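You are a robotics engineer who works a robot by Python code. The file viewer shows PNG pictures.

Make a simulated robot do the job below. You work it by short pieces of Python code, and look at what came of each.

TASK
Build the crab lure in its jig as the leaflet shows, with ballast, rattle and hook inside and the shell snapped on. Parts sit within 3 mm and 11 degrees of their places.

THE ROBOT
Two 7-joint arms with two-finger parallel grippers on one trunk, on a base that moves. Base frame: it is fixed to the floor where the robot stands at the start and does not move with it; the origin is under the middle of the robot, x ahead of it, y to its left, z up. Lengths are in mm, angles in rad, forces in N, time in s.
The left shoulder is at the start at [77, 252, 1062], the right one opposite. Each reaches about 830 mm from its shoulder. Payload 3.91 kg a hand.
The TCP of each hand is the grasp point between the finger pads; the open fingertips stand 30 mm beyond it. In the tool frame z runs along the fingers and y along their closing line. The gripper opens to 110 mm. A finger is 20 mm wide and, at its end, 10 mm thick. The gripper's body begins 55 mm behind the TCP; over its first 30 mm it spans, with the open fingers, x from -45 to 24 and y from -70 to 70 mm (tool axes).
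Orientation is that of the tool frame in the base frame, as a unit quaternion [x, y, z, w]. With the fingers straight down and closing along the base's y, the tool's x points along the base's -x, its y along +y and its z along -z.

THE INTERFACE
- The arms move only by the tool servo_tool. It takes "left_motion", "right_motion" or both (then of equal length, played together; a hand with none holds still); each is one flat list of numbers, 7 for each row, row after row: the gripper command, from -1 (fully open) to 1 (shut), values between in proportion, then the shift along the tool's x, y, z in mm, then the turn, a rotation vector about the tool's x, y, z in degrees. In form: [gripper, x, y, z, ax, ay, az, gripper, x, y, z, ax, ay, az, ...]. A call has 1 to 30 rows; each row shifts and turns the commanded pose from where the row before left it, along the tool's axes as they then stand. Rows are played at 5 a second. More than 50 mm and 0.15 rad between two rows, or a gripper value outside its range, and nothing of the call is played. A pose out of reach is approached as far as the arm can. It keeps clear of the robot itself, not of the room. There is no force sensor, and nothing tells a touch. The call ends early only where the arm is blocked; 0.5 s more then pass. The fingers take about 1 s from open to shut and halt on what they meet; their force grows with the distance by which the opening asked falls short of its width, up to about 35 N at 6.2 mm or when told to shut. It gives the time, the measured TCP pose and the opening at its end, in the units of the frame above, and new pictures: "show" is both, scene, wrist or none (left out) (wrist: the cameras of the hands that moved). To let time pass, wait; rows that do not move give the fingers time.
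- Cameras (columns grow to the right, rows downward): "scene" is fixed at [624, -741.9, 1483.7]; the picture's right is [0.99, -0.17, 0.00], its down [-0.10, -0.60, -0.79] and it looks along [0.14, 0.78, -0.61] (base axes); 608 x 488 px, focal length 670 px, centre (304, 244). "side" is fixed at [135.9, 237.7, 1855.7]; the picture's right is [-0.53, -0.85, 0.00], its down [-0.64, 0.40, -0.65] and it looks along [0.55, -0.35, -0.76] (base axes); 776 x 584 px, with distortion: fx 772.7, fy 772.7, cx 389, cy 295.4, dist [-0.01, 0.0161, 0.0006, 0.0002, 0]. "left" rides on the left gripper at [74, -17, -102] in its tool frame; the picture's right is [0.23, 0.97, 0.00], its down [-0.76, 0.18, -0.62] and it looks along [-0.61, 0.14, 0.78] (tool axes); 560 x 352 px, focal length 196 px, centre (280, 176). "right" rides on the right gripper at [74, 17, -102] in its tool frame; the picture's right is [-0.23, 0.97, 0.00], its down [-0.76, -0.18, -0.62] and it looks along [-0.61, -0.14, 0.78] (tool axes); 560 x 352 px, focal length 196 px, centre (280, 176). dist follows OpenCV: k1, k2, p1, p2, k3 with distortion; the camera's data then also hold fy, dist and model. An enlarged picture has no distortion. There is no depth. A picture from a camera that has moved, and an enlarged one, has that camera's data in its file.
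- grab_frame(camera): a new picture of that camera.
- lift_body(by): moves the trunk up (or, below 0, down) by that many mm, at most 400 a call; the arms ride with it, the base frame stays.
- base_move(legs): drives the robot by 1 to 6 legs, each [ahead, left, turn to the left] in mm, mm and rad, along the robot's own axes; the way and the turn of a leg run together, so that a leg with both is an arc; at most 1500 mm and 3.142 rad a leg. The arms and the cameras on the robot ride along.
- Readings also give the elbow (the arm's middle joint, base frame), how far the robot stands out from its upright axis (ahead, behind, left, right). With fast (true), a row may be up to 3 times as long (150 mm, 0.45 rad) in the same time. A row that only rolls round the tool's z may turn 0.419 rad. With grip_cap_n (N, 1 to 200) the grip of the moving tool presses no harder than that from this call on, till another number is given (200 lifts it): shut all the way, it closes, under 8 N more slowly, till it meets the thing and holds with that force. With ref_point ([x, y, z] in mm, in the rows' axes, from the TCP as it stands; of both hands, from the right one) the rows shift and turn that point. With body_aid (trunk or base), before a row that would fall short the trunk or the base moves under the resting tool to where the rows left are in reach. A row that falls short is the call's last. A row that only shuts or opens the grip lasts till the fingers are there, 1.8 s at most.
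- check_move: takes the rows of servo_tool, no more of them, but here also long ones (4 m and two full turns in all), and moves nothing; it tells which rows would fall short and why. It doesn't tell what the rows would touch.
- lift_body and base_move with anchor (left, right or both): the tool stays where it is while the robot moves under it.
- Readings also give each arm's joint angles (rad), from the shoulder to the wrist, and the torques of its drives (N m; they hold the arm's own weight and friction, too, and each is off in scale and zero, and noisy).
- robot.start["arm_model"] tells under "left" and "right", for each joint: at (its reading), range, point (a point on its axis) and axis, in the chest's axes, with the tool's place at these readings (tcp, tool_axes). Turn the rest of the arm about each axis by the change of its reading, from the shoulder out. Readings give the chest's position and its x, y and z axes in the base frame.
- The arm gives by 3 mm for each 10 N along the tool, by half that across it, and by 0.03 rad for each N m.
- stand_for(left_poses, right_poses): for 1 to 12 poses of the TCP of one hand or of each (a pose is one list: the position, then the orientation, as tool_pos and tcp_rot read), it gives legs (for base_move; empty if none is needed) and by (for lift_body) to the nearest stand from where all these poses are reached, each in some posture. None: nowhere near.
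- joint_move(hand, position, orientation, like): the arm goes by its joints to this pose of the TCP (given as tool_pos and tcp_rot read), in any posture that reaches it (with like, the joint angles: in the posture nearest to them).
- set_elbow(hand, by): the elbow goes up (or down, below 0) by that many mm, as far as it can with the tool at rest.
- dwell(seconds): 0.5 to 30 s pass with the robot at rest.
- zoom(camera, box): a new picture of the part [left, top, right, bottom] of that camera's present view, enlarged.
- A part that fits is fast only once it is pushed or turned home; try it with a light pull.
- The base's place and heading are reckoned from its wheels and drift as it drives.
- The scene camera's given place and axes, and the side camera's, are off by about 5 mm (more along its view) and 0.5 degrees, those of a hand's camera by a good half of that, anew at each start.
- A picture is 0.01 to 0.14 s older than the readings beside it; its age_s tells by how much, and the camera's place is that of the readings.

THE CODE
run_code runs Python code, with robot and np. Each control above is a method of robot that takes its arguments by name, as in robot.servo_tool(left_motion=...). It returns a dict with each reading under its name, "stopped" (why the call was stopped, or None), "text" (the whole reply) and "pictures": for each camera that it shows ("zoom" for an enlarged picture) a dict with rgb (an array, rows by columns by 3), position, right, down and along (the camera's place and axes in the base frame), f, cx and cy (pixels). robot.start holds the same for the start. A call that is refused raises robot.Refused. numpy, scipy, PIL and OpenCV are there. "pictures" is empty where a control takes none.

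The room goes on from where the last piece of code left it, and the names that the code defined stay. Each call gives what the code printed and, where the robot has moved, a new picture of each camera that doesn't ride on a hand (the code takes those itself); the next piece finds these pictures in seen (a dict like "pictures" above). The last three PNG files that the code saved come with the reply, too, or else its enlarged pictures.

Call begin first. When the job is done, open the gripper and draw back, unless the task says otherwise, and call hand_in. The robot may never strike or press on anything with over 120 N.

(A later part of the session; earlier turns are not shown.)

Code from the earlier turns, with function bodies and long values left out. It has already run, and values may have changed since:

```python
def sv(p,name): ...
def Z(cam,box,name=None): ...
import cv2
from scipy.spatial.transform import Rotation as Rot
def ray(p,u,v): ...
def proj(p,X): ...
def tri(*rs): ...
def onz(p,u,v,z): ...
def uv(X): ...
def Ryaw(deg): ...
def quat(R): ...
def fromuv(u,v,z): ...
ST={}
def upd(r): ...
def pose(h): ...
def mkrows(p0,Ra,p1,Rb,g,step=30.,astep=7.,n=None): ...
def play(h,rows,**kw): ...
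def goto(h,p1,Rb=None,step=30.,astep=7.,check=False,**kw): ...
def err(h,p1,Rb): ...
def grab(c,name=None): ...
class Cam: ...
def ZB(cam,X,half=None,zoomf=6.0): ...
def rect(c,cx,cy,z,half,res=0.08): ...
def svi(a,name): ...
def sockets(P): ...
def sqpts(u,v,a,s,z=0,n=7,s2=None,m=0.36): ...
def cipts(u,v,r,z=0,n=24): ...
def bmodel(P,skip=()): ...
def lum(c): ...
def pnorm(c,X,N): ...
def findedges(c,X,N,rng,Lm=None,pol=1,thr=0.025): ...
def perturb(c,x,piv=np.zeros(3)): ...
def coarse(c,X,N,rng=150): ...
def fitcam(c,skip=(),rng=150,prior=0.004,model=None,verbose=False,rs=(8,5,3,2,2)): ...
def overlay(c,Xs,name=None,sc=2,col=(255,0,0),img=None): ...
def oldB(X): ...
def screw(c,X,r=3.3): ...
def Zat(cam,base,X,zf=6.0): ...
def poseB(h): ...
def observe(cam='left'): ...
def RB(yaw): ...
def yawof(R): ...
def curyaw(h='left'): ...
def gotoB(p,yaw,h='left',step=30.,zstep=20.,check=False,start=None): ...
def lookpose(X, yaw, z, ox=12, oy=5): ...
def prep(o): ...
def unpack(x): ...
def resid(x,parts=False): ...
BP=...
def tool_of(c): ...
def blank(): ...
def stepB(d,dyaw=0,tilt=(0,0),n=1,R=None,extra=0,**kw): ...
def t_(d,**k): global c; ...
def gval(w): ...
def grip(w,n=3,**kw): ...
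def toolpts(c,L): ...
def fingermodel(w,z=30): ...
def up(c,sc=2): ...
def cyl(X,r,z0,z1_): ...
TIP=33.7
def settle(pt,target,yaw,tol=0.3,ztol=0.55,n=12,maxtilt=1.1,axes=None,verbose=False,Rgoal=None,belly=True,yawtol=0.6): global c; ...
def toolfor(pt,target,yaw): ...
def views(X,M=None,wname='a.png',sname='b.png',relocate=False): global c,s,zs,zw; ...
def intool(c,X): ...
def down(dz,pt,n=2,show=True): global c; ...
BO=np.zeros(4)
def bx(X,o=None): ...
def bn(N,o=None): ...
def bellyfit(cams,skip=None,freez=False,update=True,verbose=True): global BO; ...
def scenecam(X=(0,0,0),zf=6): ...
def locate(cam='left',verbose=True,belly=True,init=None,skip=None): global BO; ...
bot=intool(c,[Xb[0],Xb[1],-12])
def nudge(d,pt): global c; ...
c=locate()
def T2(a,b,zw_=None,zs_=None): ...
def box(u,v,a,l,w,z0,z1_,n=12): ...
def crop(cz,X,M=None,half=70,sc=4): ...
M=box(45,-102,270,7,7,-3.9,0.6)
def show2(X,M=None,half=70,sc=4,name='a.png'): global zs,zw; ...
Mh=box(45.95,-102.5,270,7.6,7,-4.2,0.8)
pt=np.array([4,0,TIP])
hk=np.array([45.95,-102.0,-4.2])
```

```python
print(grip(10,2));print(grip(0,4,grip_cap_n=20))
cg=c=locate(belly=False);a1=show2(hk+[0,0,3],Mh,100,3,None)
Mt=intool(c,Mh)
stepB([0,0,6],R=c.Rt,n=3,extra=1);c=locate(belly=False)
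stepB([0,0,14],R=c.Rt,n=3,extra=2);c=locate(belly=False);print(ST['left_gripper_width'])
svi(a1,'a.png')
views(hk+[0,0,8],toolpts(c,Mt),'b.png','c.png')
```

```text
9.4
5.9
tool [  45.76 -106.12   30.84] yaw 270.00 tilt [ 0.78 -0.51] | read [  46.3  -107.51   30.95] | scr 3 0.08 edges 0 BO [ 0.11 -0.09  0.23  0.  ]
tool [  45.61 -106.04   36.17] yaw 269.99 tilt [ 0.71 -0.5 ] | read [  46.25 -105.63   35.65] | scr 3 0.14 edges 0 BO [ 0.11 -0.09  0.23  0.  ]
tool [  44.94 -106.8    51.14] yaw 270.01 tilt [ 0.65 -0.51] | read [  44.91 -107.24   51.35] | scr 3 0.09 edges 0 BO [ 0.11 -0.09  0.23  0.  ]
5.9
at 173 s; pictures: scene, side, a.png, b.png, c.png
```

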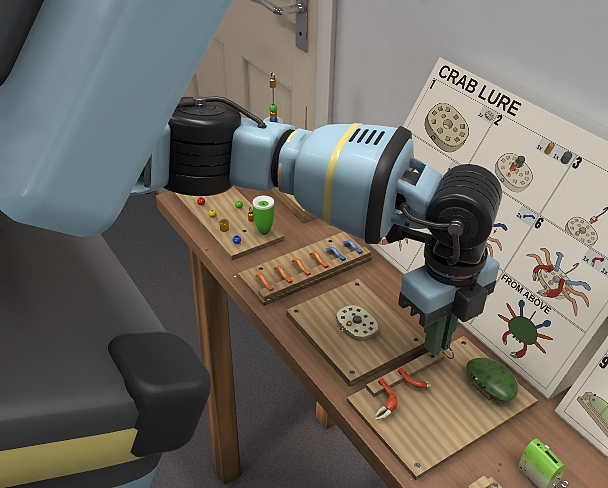

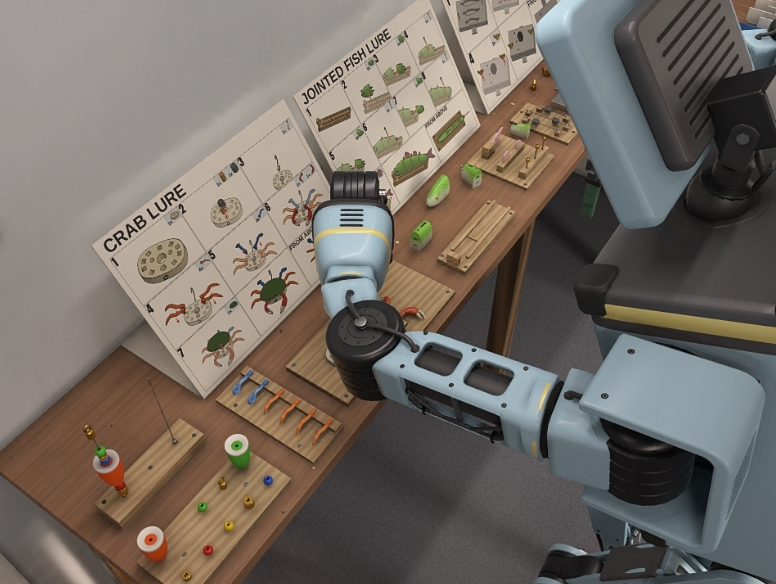

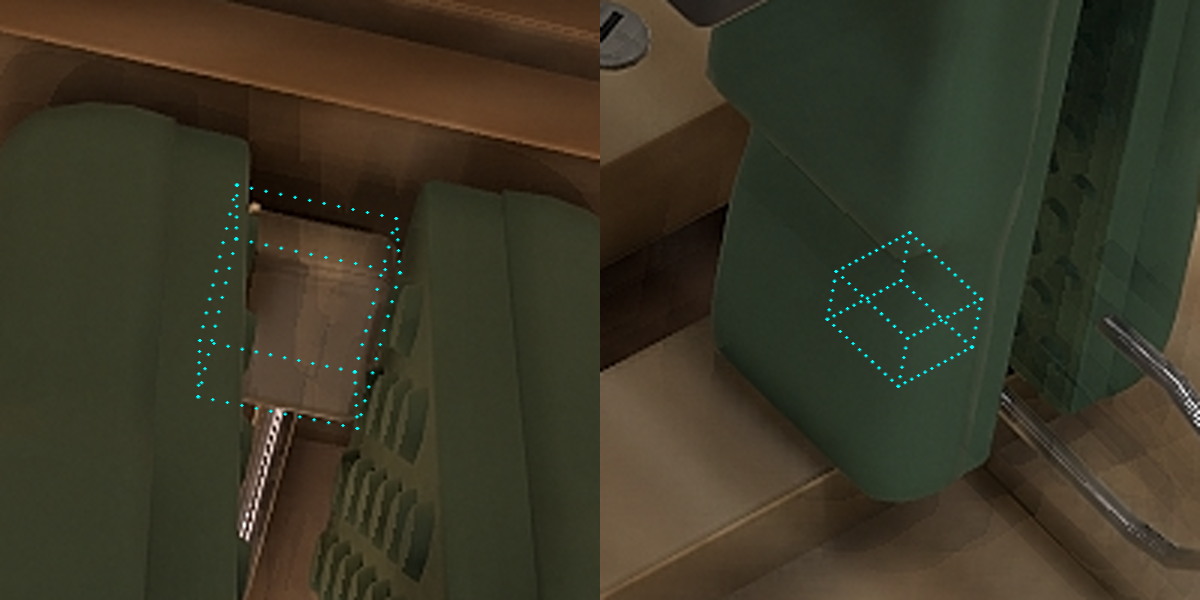

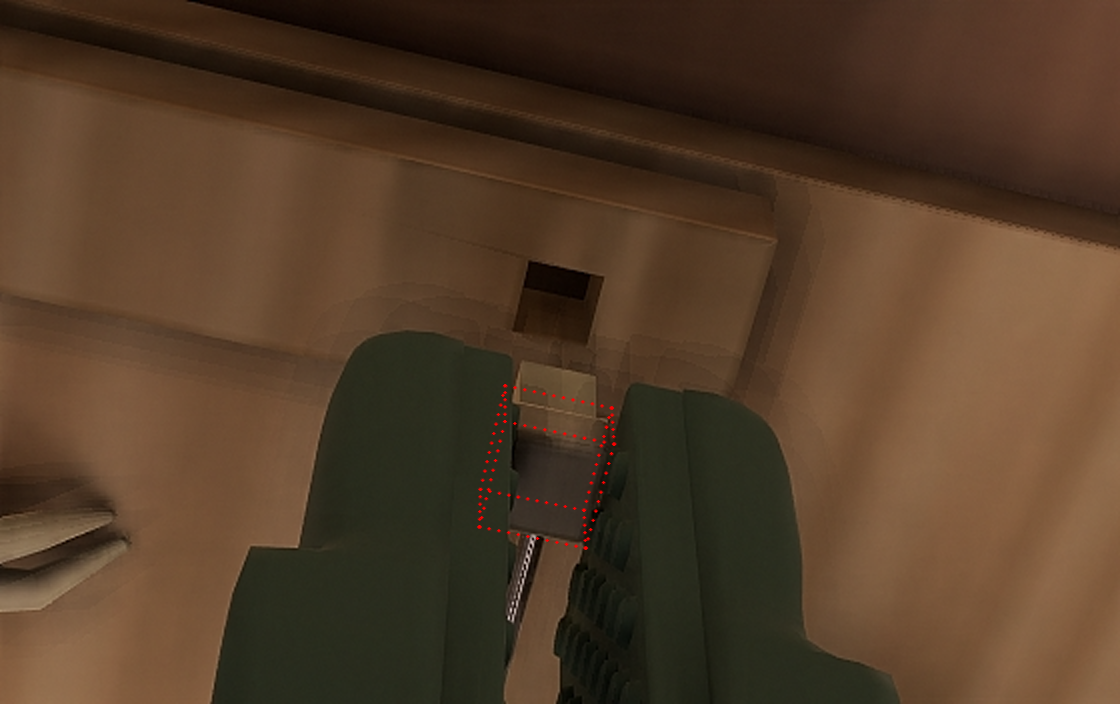

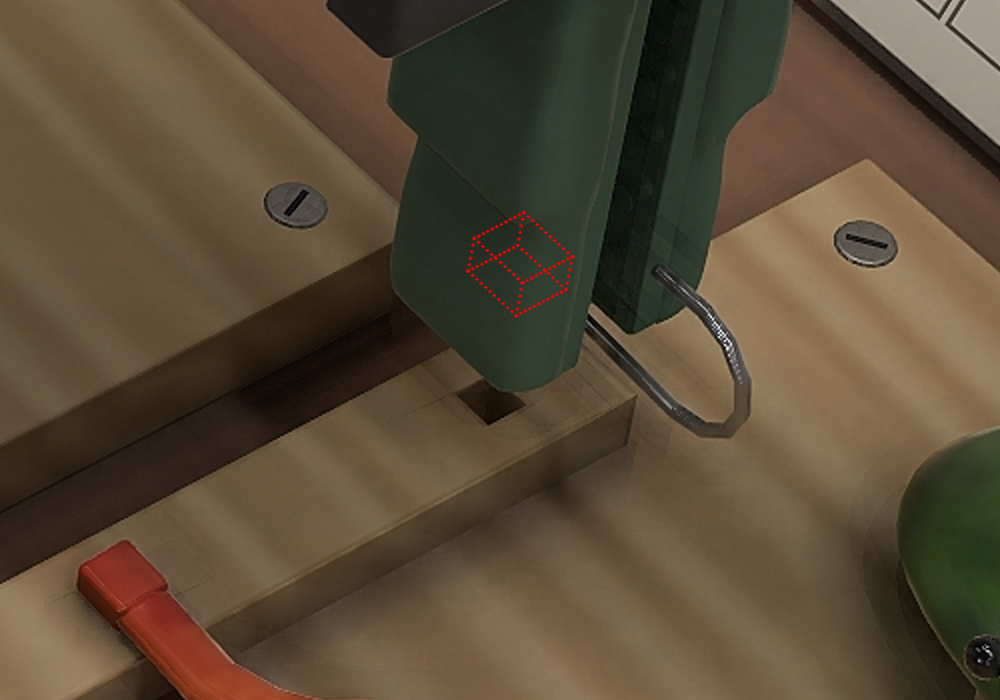

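```python
A=T2((528,260.5),(457,394));Bq=T2((513,330),(489,424));Cq=T2((587,346),(525,404))
zr=np.mean([A[2],Bq[2],Cq[2]]);K=np.array([zw.onz(a/2,b/2,zr) for a,b in[(528,260.5),(604,276),(587,346),(513,330)]]);print(K,K.mean(0))
print('socket in tool at grasp',intool(cg,K.mean(0)))
stepB([0,0,35],R=c.Rt,n=3)
gotoB([15,-60,90],160)
gotoB([15,-30,70],45)
c=locate()
pk=intool(cg,K.mean(0))
views(toolpts(c,pk),None)
```

```text
[ 43.28 -99.39  -4.01] [0.18, 0.18]
[  43.29 -104.64   -3.88] [0.08, 0.08]
[  48.66 -104.58   -3.88] [0.05, 0.05]
[[  43.12  -99.25   -3.92]
 [  48.62  -99.17   -3.92]
 [  48.7  -104.63   -3.92]
 [  43.22 -104.61   -3.92]] [  45.92 -101.91   -3.92]
socket in tool at grasp [ 3.74 -0.15 34.82]
tool [ 16.3  -30.    71.72] yaw 45.05 tilt [-0.    0.27] | read [ 15.28 -29.7   72.01] | scr 4 0.16 edges 239 BO [ 0.07 -0.46  0.21  0.  ]
at 181 s; pictures: scene, side, a.png, b.png
```

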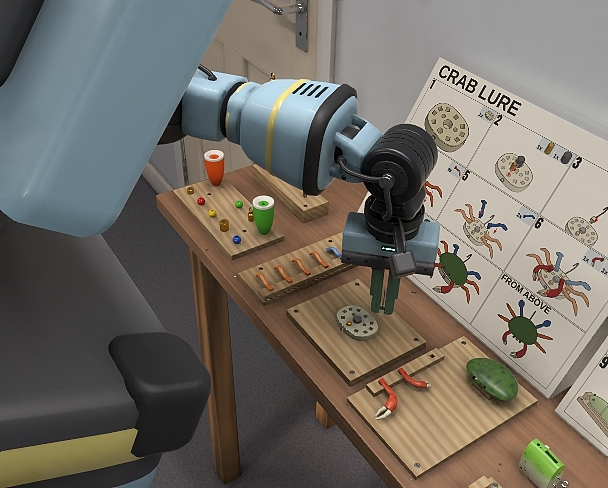

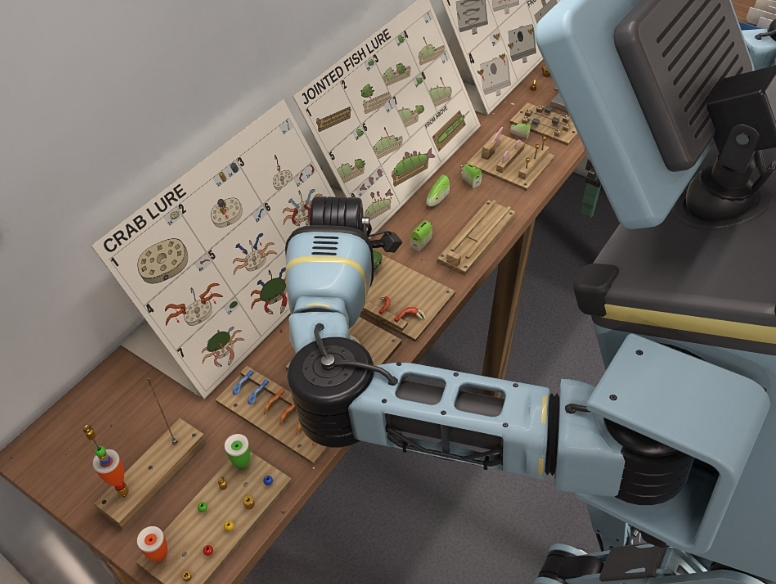

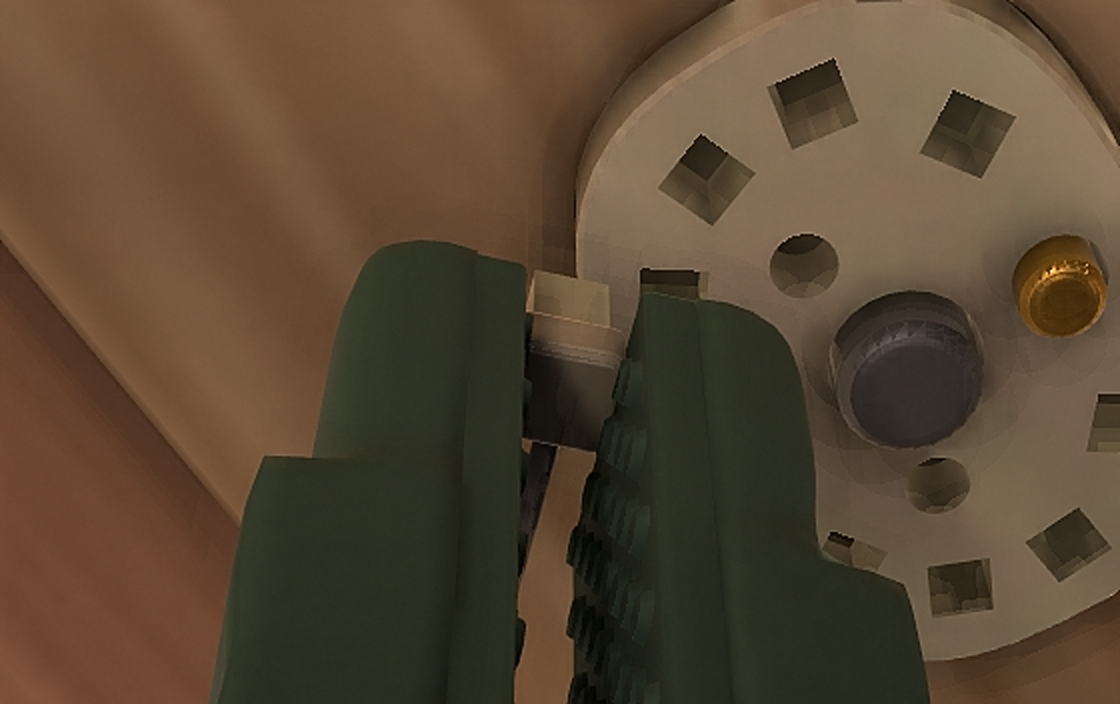

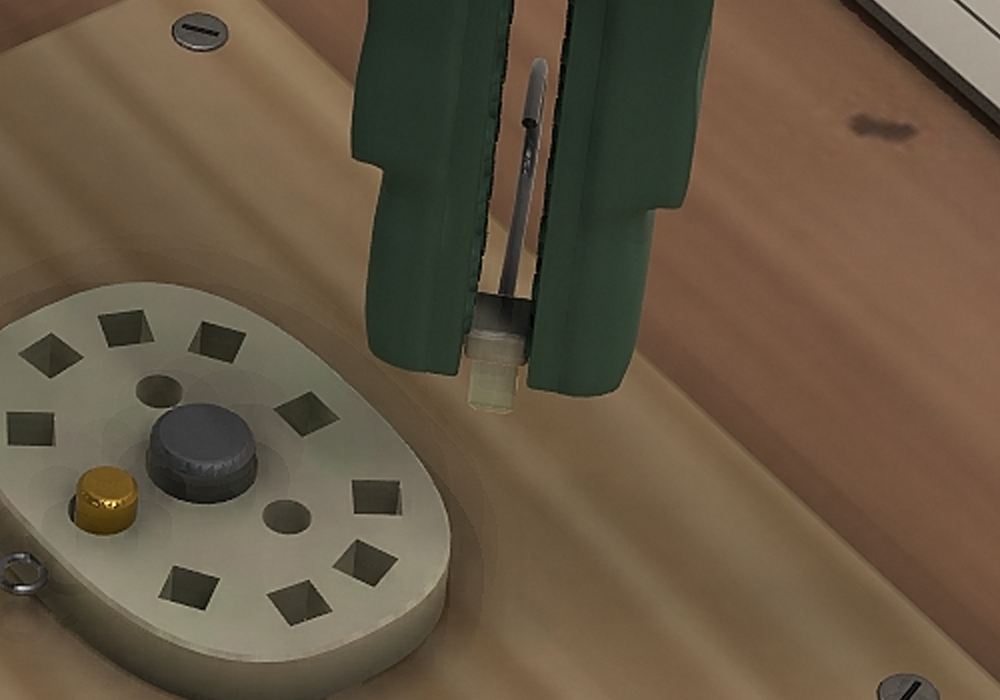

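```python
def pegM(s=4.8,L=6.8,ch=0.8):
    # part frame: x along the limb, origin at the underside of the hip on the peg axis
    return np.vstack([box(0,0,0,s,s,-L,0,n=7),sqpts(0,0,0,s-2*ch,-L-ch,n=5,m=.5)[0]])
def place(M,u,v,z,a): return np.asarray(M,float)@Rot.from_euler('z',a,degrees=True).as_matrix().T+[u,v,z]
Pt=intool(cg,place(pegM(),46,-102,-4,270))
Xp=toolpts(c,intool(cg,[46,-102,-8]))
a=np.hstack([crop(zw,Xp,None,45,7),crop(zs,Xp,None,30,10.5)]);b=np.hstack([crop(zw,Xp,toolpts(c,Pt),45,7),crop(zs,Xp,toolpts(c,Pt),30,10.5)])
svi(np.vstack([a,b]),'a.png')
```

```text
at 181 s; pictures: a.png
```

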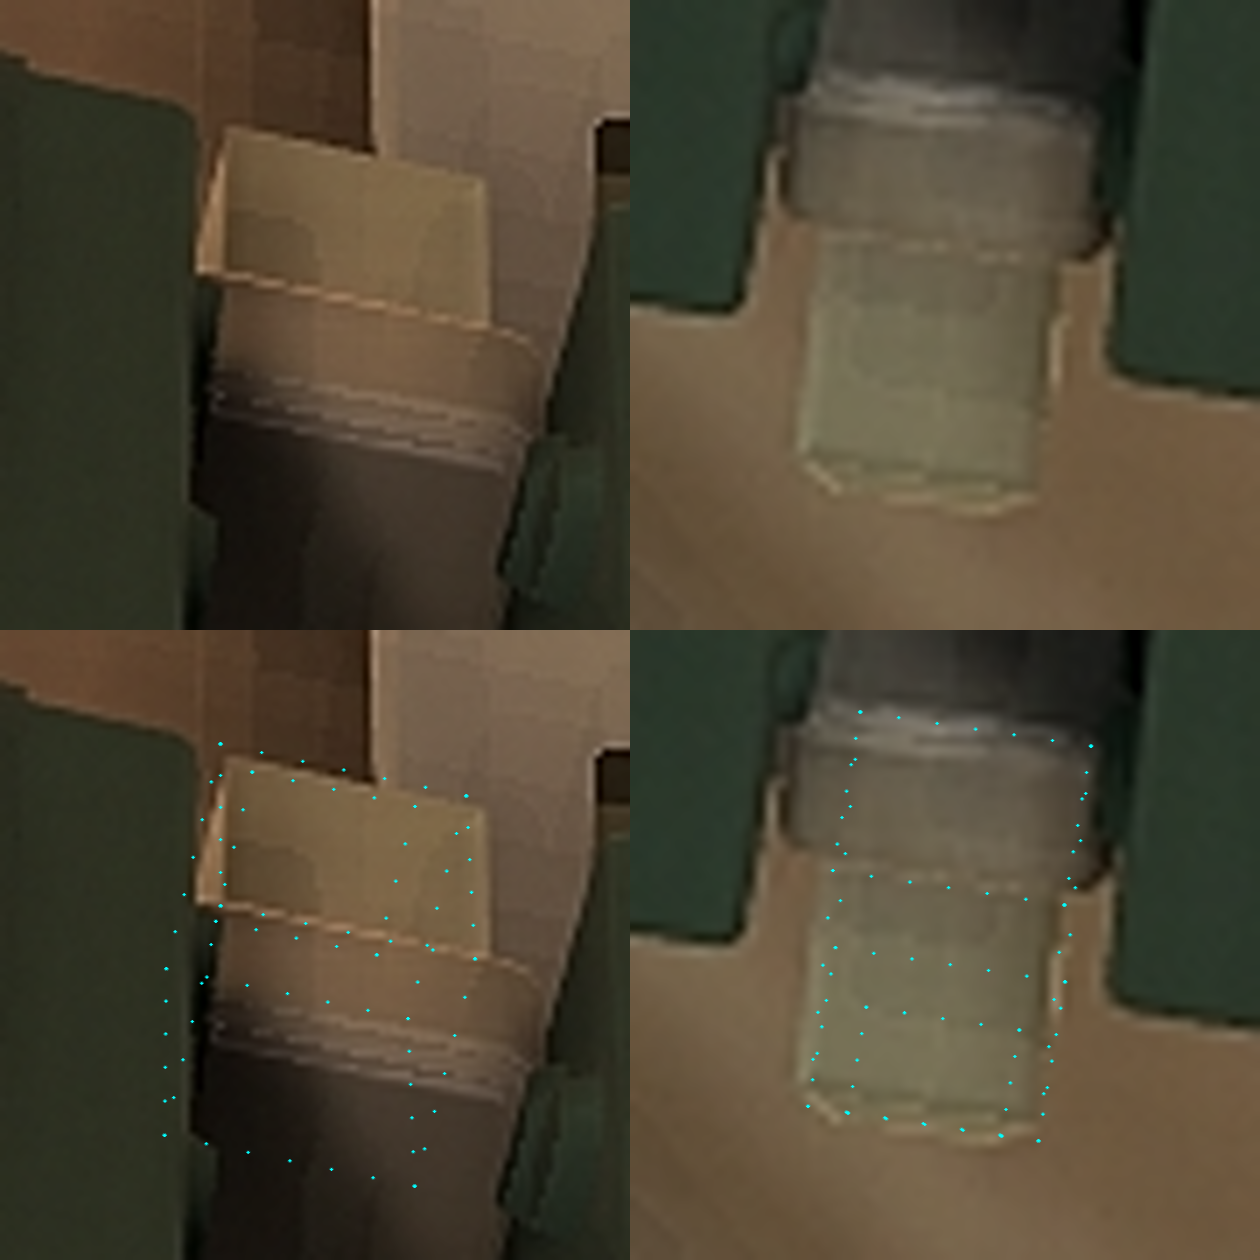

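```python
def cray(cz,X,half,sc,a,b):
    q=cz.proj(np.asarray(X,float));x0,y0=int(q[0]-half),int(q[1]-half);return cz.ray(x0+a/sc,y0+b/sc)
E=[]
for a,b in[((227,127),(1035-630,487)),((485,181),(802-630,453))]:
    X,e=tri(cray(zw,Xp,45,7,*a),cray(zs,Xp,30,10.5,*b));E.append(intool(c,X));print(intool(c,X),e,'in part frame z',toolpts(cg,intool(c,X))[2]+4)
zE=intool(cg,[46,-99.5,-4-6.3])[2]
def ontoolz(c,r,z):
    o,d=r;o=intool(c,o);d=d@c.Rt;return o+d*(z-o[2])/d[2]
for zz in (zE-.5,zE,zE+.5): print([ontoolz(c,cray(zw,Xp,45,7,*a),zz) for a in((227,127),(485,181))])
print(intool(cg,[46,-99.5,-4-6.3]))
```

```text
[ 6.09 -2.42 40.94] [0.01, 0.01] in part frame z -6.024832862790021
[ 6.15  2.51 40.92] [0.07, 0.07] in part frame z -5.963619750563659
[array([ 6.19, -2.45, 40.73]), array([ 6.22,  2.55, 40.73])]
[array([ 5.95, -2.4 , 41.23]), array([ 5.98,  2.62, 41.23])]
[array([ 5.71, -2.35, 41.73]), array([ 5.74,  2.68, 41.73])]
[ 6.06 -0.13 41.23]
at 181 s; pictures: none, as the robot has not moved
```

```python
pk=np.array([3.62,0.04,40.93])
def pegtool(pk): return pk+pegM(5,6,1.2)*[-1,1,-1]+[0,0,-6]
SOCK=sockets(BP)
def sock(k,z=0): u,v,a=SOCK[k];return bx([u,v,z])
def sockM(k): return bx(sqpts(*SOCK[k],5.5,n=8,m=.5)[0])
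gotoB(toolfor(pk,sock('H',22),0),0)
c=locate()
settle(pk,sock('H',10),BO[2],tol=.8,maxtilt=.5)
settle(pk,sock('H',3),BO[2],tol=.3,maxtilt=.6,verbose=True)
show2(sock('H',3),np.vstack([toolpts(c,pegtool(pk)),sockM('H')]),100,3);print(BO)
```

```text
tool [19.1  -0.01 62.34] yaw 0.20 tilt [-0.16 -0.22] | read [19.56 -0.39 62.32] | scr 6 0.22 edges 300 BO [ 0.05 -0.48  0.22  0.  ]
settled after 1 err [0.71 0.28 0.33] rot [0.13 0.26 0.03] scr 6 0.15 edges 281
0 e [ 0.72  0.28 -6.68] rv [0.13 0.26 0.04] 6 280
1 e [ 0.32 -0.63 -0.53] rv [0.11 0.25 0.02] 5 265
2 e [-0.06  0.98 -0.69] rv [0.85 0.36 0.03] 4 265
3 e [-0.34 -0.08  0.29] rv [-0.3   0.14 -0.  ] 5 263
4 e [-0.11 -0.02  0.3 ] rv [-0.13 -0.57  0.01] 5 262
settled after 4 err [-0.11 -0.02  0.3 ] rot [-0.13 -0.57  0.01] scr 5 0.20 edges 262
[ 0.07 -0.48  0.23  0.  ]
at 188 s; pictures: scene, side, a.png
```

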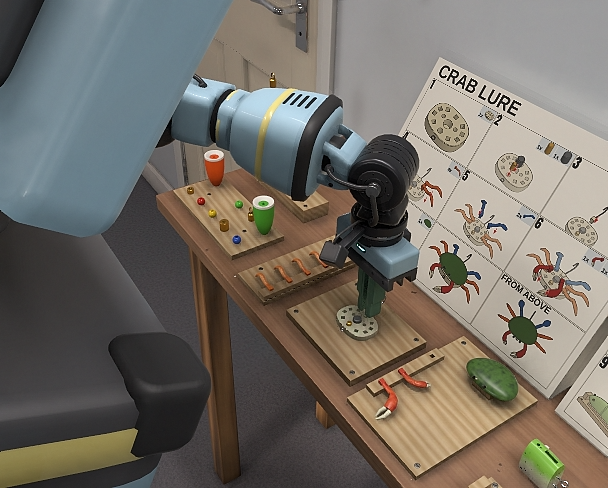

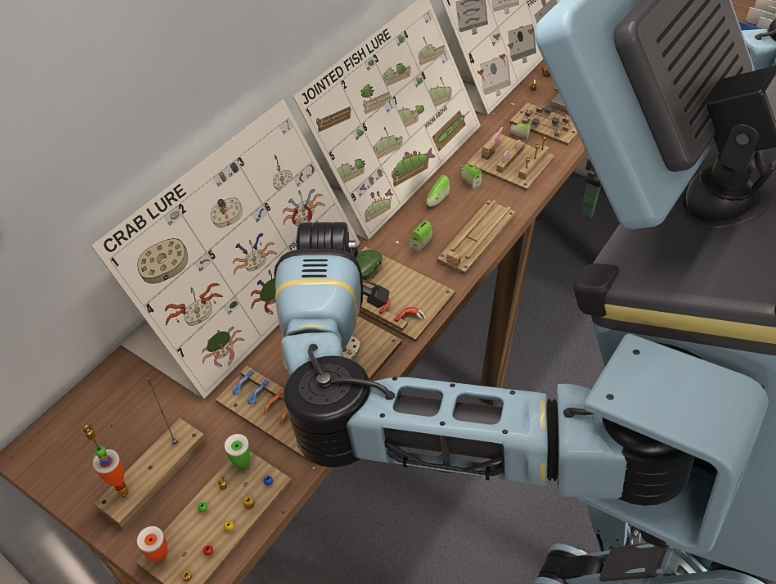

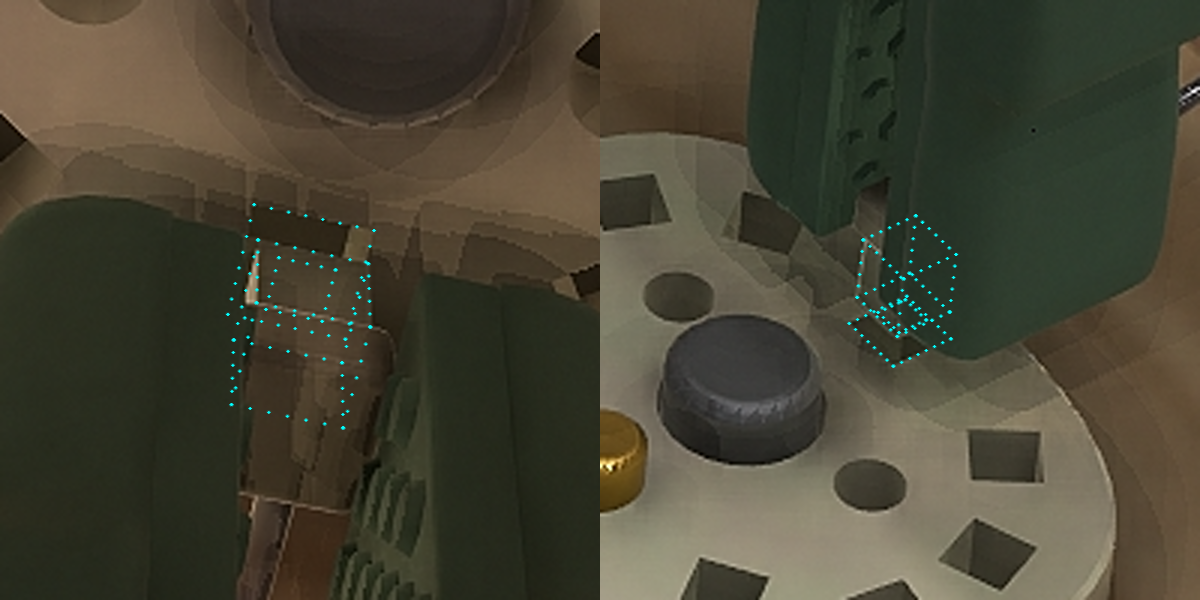

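```python
SKIP={'rat','C','H'}
def lat(k,pk): return (sock(k)-toolpts(c,pk))[:2]
X=down(4,pk);print(lat('H',pk))
if X[2]<-0.7:
    X=down(2.5,pk);print(lat('H',pk))
    X=down(2,pk);print(lat('H',pk))
show2(sock('H',3),np.vstack([toolpts(c,pegtool(pk))]),100,3);print(BO)
```

```text
down 4 pt [14.81 -0.37 -1.01] tipz 6.18 tilt [0.14 0.59] yaw 0.2 w 5.9 tq [17.3, 0.27, 6.22, -0.31] 4 241
[0.12 0.1 ]
down 2.5 pt [15.44  0.61 -3.42] tipz 3.77 tilt [0.15 0.57] yaw 0.2 w 5.9 tq [17.39, 0.1, 6.28, -0.16] 4 231
[-0.06 -0.17]
down 2 pt [15.43 -0.38 -5.83] tipz 1.36 tilt [0.17 0.6 ] yaw 0.2 w 5.9 tq [17.27, 0.33, 6.36, 0.36] 4 225
[0.04 0.11]
[ 0.48 -0.24 -0.11  0.  ]
at 191 s; pictures: scene, side, a.png
```

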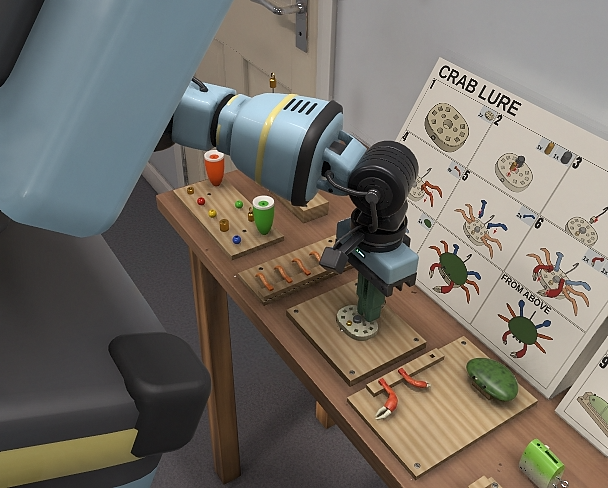

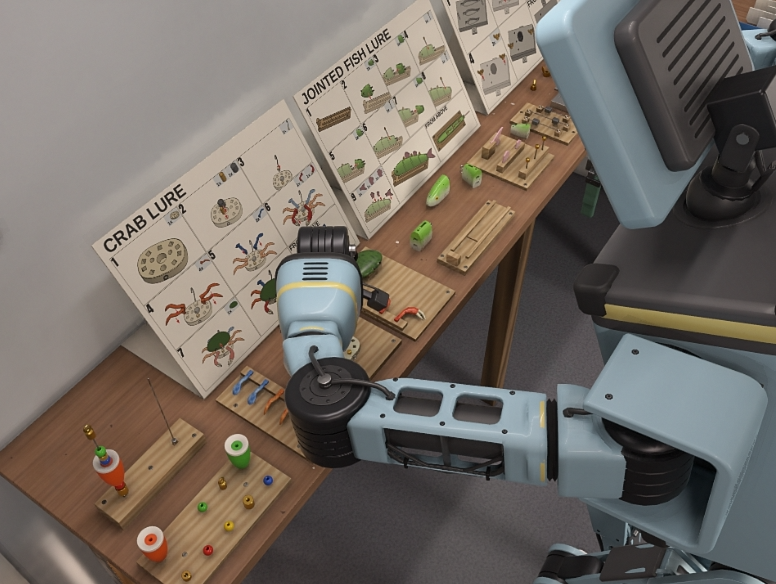

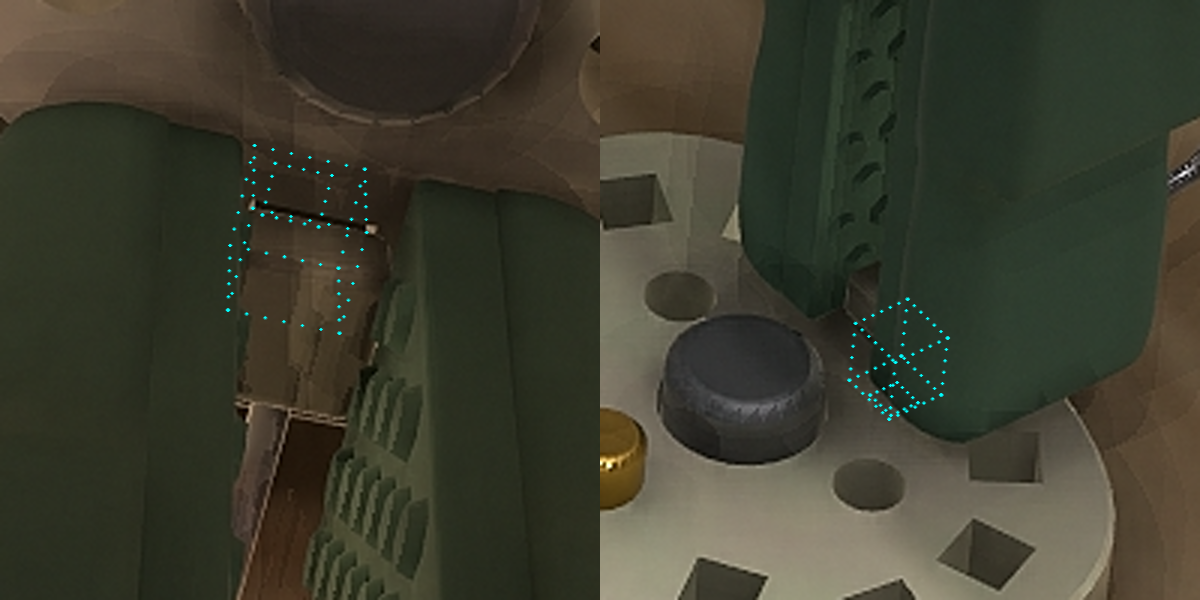

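```python
X=down(2,pk);X=down(2.5,pk);bellyfit([c.cb,scenecam()],freez=True,update=False)
a1=show2(sock('H',3),None,100,3,None)
X=down(-5.5,pk);bellyfit([c.cb,scenecam()],freez=True,update=False)
a2=show2(sock('H',3),None,100,3,None);svi(np.vstack([a1,a2]),'a.png')
```

```text
down 2 pt [15.47 -0.15 -6.31] tipz 0.88 tilt [0.23 0.6 ] yaw 0.2 w 5.9 tq [16.15, -1.08, 6.03, 0.06] 4 223
down 2.5 pt [15.42 -0.22 -6.35] tipz 0.85 tilt [0.12 0.48] yaw 0.2 w 5.9 tq [14.43, -0.48, 4.16, -0.6] 4 222
belly [ 0.48 -0.35 -0.1   0.04] inl 444
down -5.5 pt [15.2  -0.54 -4.12] tipz 3.07 tilt [0.14 0.57] yaw 0.2 w 5.9 tq [17.72, 0.32, 6.13, -0.17] 4 229
belly [ 0.23 -0.45 -0.27 -0.01] inl 457
at 194 s; pictures: scene, side, a.png
```

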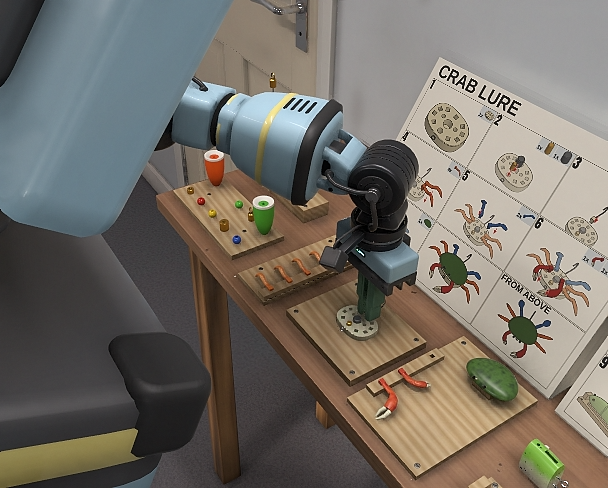

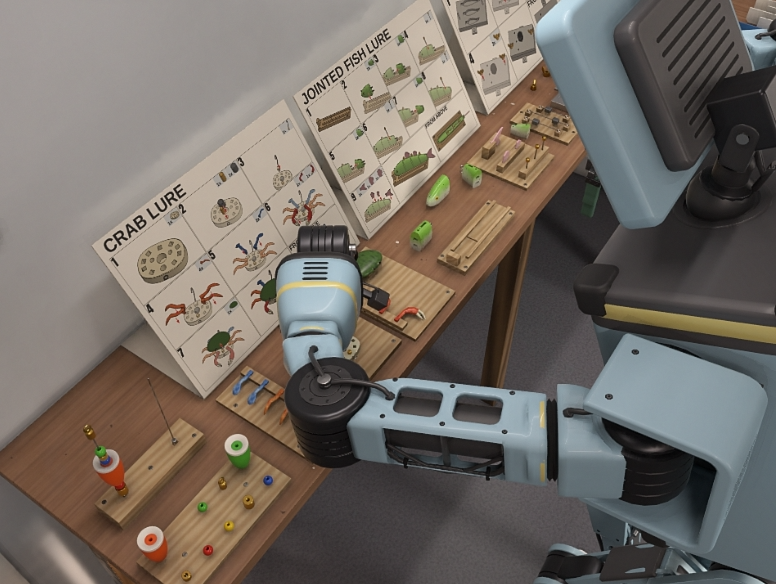

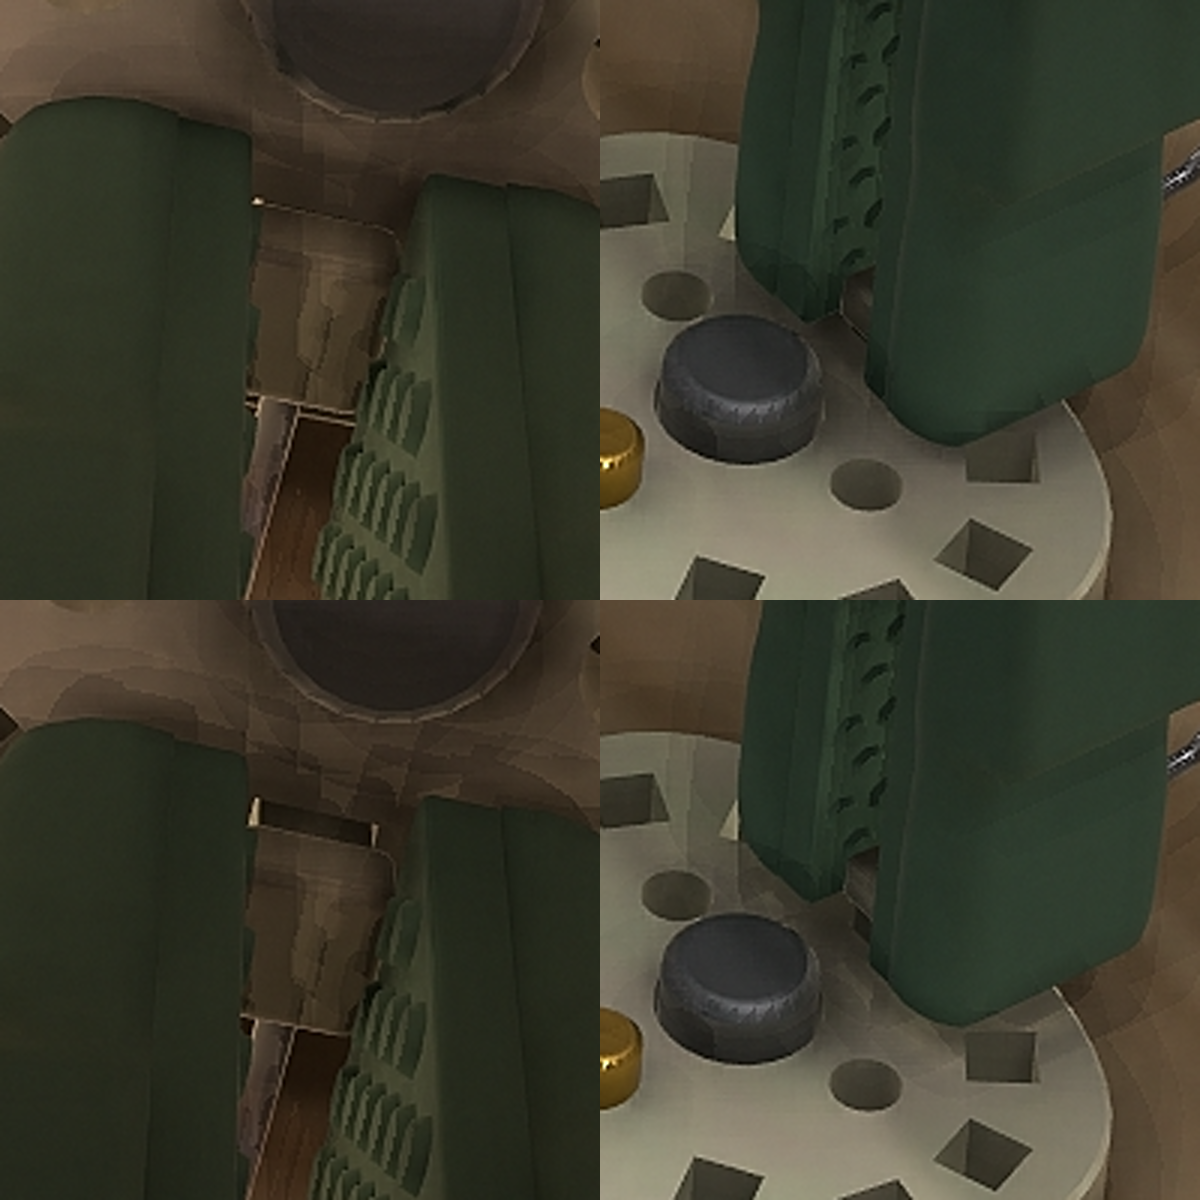

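```python
X=down(5.5,pk);X=down(2.5,pk);X=down(2.5,pk);bellyfit([c.cb,scenecam()],freez=True,update=False)
a1=show2(sock('H',3),None,100,3,None)
X=down(-5,pk);X=down(-5,pk);bellyfit([c.cb,scenecam()],freez=True,update=False)
a2=show2(sock('H',3),None,100,3,None);svi(np.vstack([a1,a2]),'a.png')
```

```text
down 5.5 pt [15.34 -0.35 -6.34] tipz 0.86 tilt [0.05 0.52] yaw 0.2 w 5.9 tq [15.29, -0.07, 5.2, -0.51] 4 220
down 2.5 pt [15.33 -0.35 -6.34] tipz 0.86 tilt [0.03 0.49] yaw 0.2 w 5.9 tq [13.36, -0.68, 2.73, -0.67] 4 223
down 2.5 pt [15.34 -0.35 -6.35] tipz 0.85 tilt [0.03 0.47] yaw 0.2 w 5.9 tq [11.68, -0.6, 1.88, -0.91] 4 223
belly [ 0.47 -0.39 -0.3   0.03] inl 441
down -5 pt [15.35 -0.35 -6.35] tipz 0.85 tilt [0.08 0.52] yaw 0.2 w 5.9 tq [15.23, -0.76, 4.41, -0.29] 4 221
down -5 pt [15.44 -0.29 -4.4 ] tipz 2.79 tilt [0.14 0.57] yaw 0.2 w 5.9 tq [17.5, -0.14, 6.12, -0.21] 4 232
belly [ 0.46 -0.35 -0.35 -0.01] inl 459
at 200 s; pictures: scene, side, a.png
```

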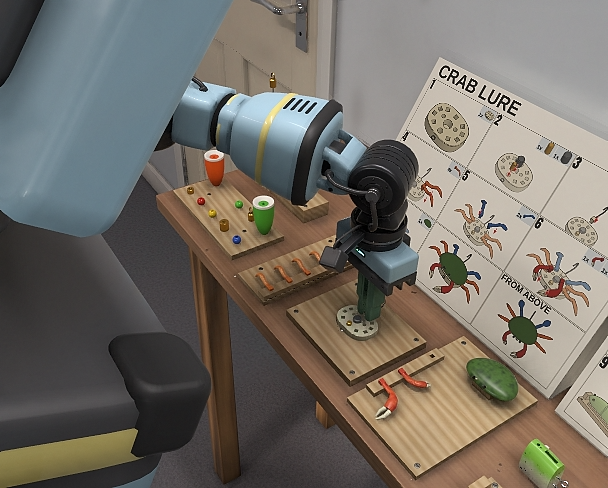

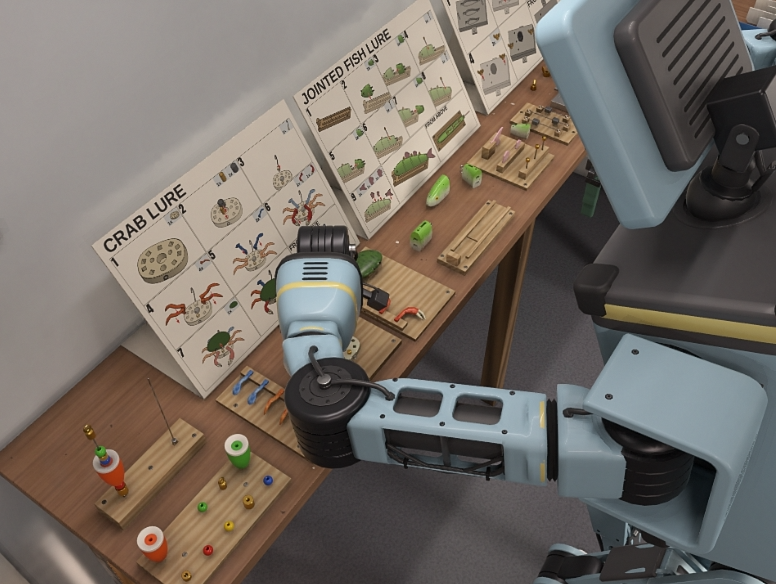

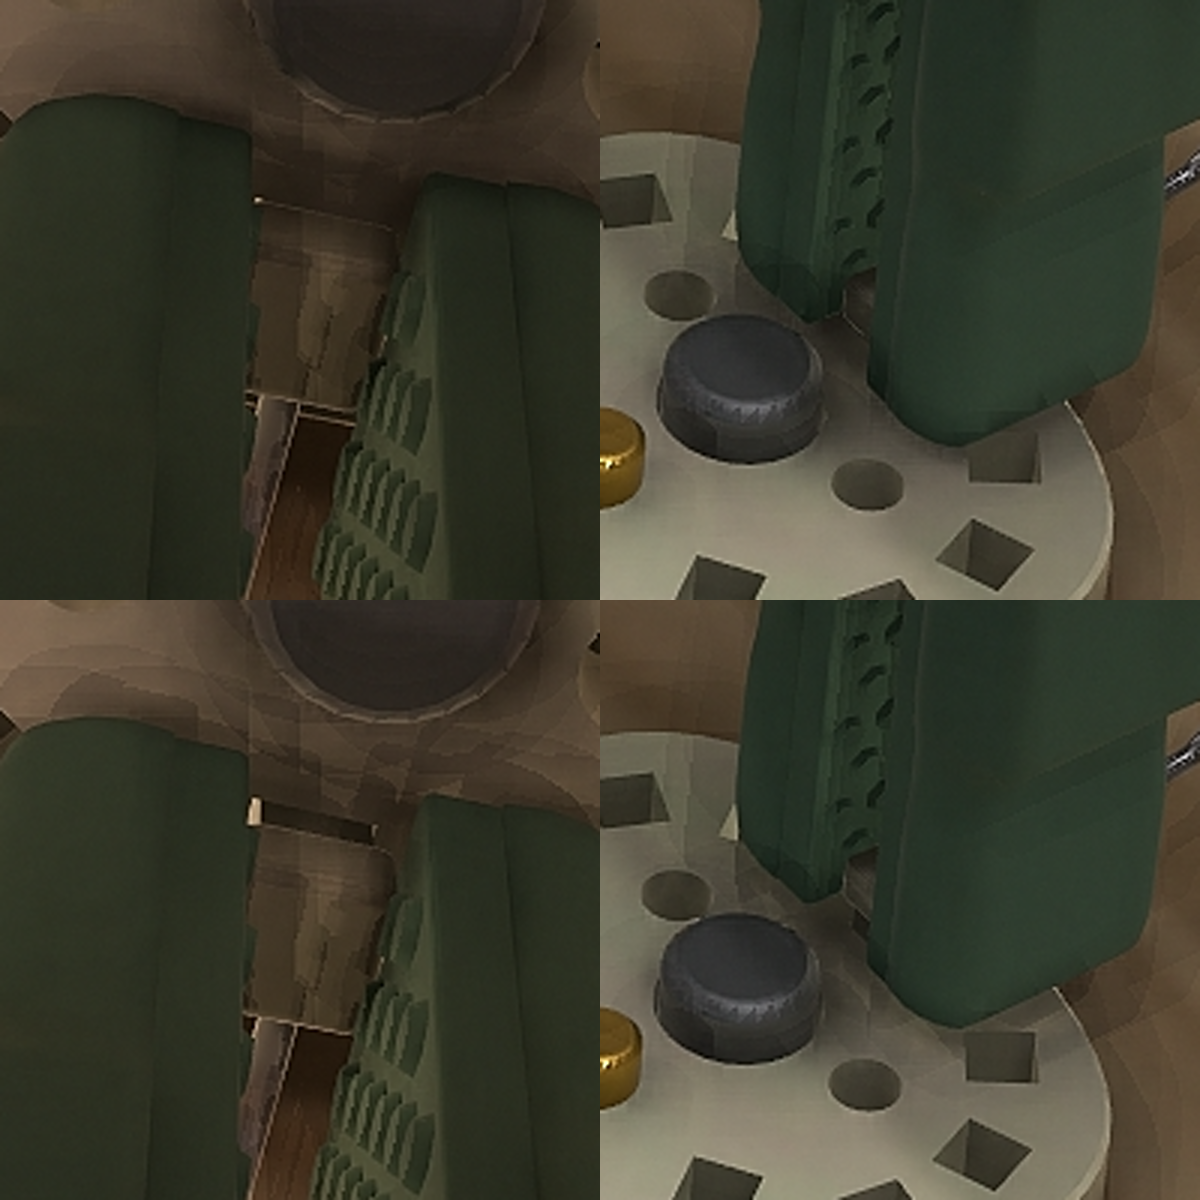

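```python
X=down(2.5,pk)
grip(13,3);stepB([0,0,30],R=c.Rt,n=4);c=locate()
a1=show2(sock('H',3),None,150,2,'c.png')
grip(40,1)
gotoB([10,60,90],45)
gotoB([0,122,75],90)
c=locate();svi(c.img,'d.png')
views([-2.7,135,3],None)
```

```text
down 2.5 pt [15.48 -0.15 -6.33] tipz 0.87 tilt [0.11 0.53] yaw 0.2 w 5.9 tq [16.33, -0.02, 4.89, -0.31] 4 221
tool [19.13 -0.76 64.42] yaw 0.23 tilt [0.07 0.49] | read [19.01  0.61 64.92] | scr 5 0.11 edges 272 BO [ 0.22 -0.39 -1.04  0.  ]
tool [  1.22 122.14  74.25] yaw 89.62 tilt [ 0.16 -0.05] | read [  1.12 121.67  73.29] | scr 3 0.07 edges 0 BO [ 0.22 -0.39 -1.04  0.  ]
at 207 s; pictures: scene, side, d.png, a.png, b.png
```

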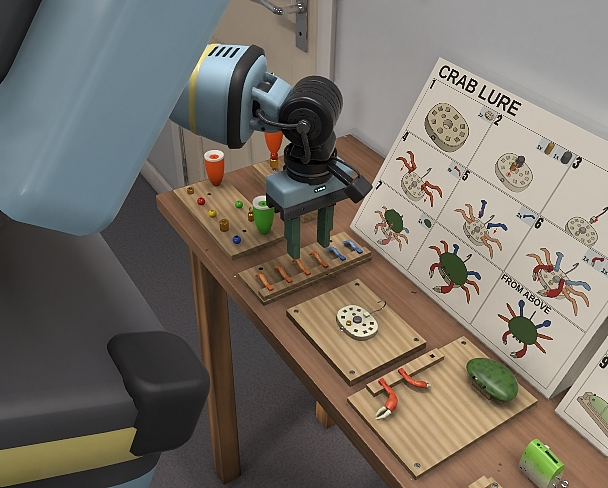

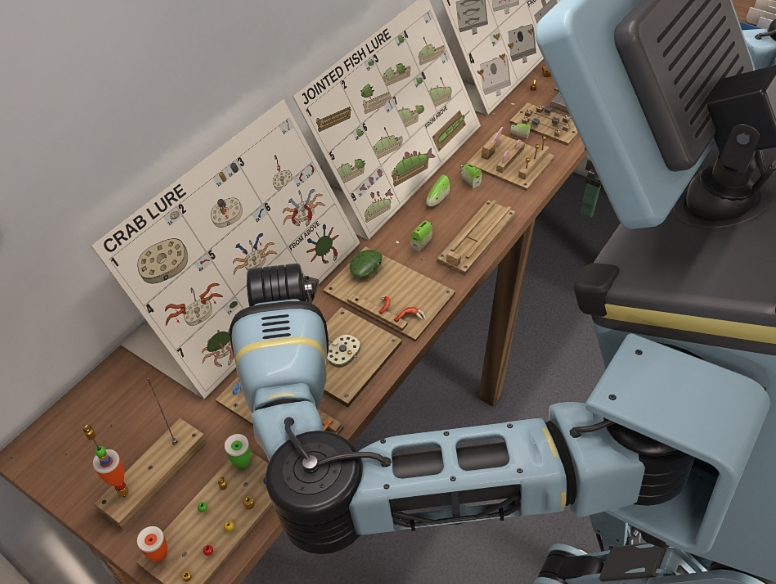

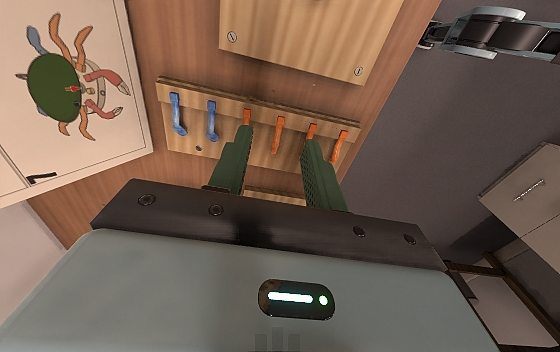

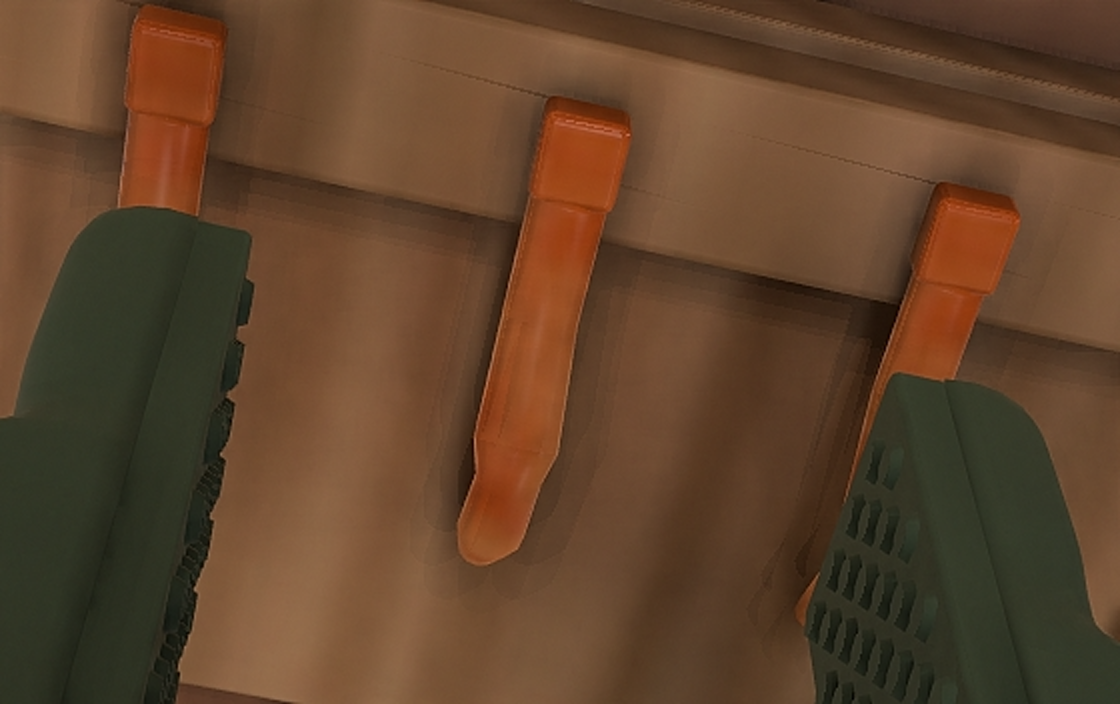

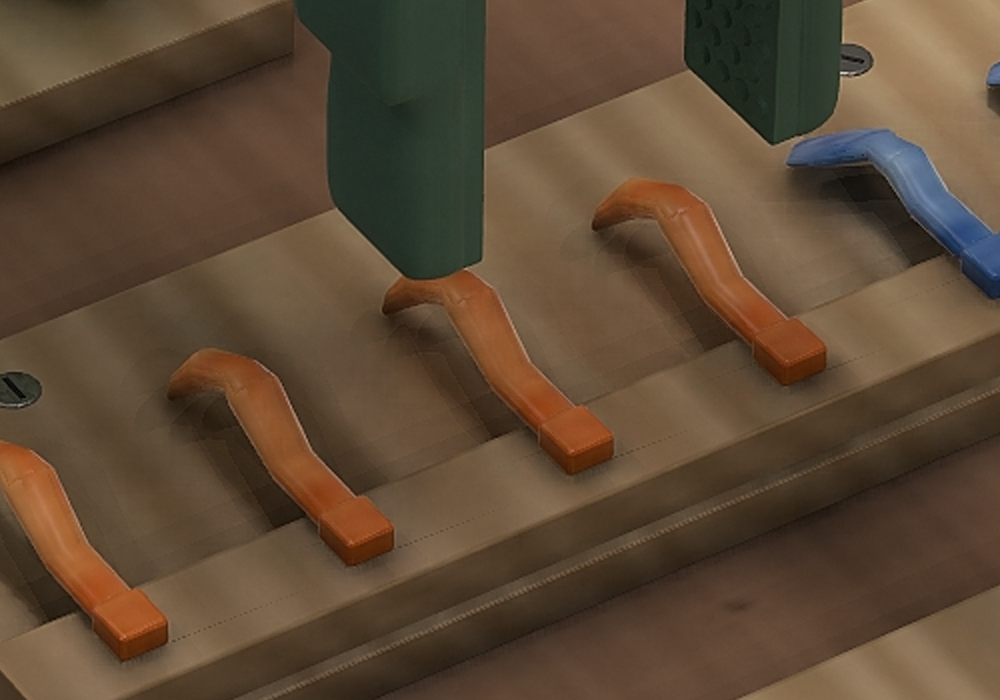

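```python
T2((579,165),(577,429));T2((173,73),(791,342));T2((962,250),(357,520));T2((510,447),(478,287));
def rectv(cz,o,dirv,l0,l1,z0,z1,res=0.06):
    a=np.arange(l0,l1,res);zz=np.arange(z1,z0,-res)
    X=np.array(o)+a[None,:,None]*np.array(dirv)+zz[:,None,None]*np.array([0,0,1.])
    q=cz.proj(X).astype(np.float32);im=cv2.remap(cz.img,q[...,0]-.5,q[...,1]-.5,cv2.INTER_CUBIC)
    for l in range(int(np.ceil(l0/5))*5,int(l1),5): cv2.line(im,(int((l-l0)/res),0),(int((l-l0)/res),im.shape[0]),(255,255,255) if l==0 else (120,120,120),1)
    for z in range(int(np.ceil(z0/5))*5,int(z1),5): cv2.line(im,(0,int((z1-z)/res)),(im.shape[1],int((z1-z)/res)),(255,255,255) if z==0 else (120,120,120),1)
    return im
z5=scenecam([45,135,0])
svi(np.vstack([rectv(z5,[29,120,-4],[0,1,0],-10,55,-12,18),rectv(z5,[61,120,-4],[0,1,0],-10,55,-12,18)]),'a.png')
svi(a1,'b.png')
```

```text
[ -0.9  120.37  -0.06] [0.05, 0.05]
[ 31.06 120.2   -0.19] [0.01, 0.01]
[-32.69 120.65  -0.38] [0.02, 0.02]
[ -0.43 143.11   6.24] [0.39, 0.39]
at 207 s; pictures: a.png, b.png
```

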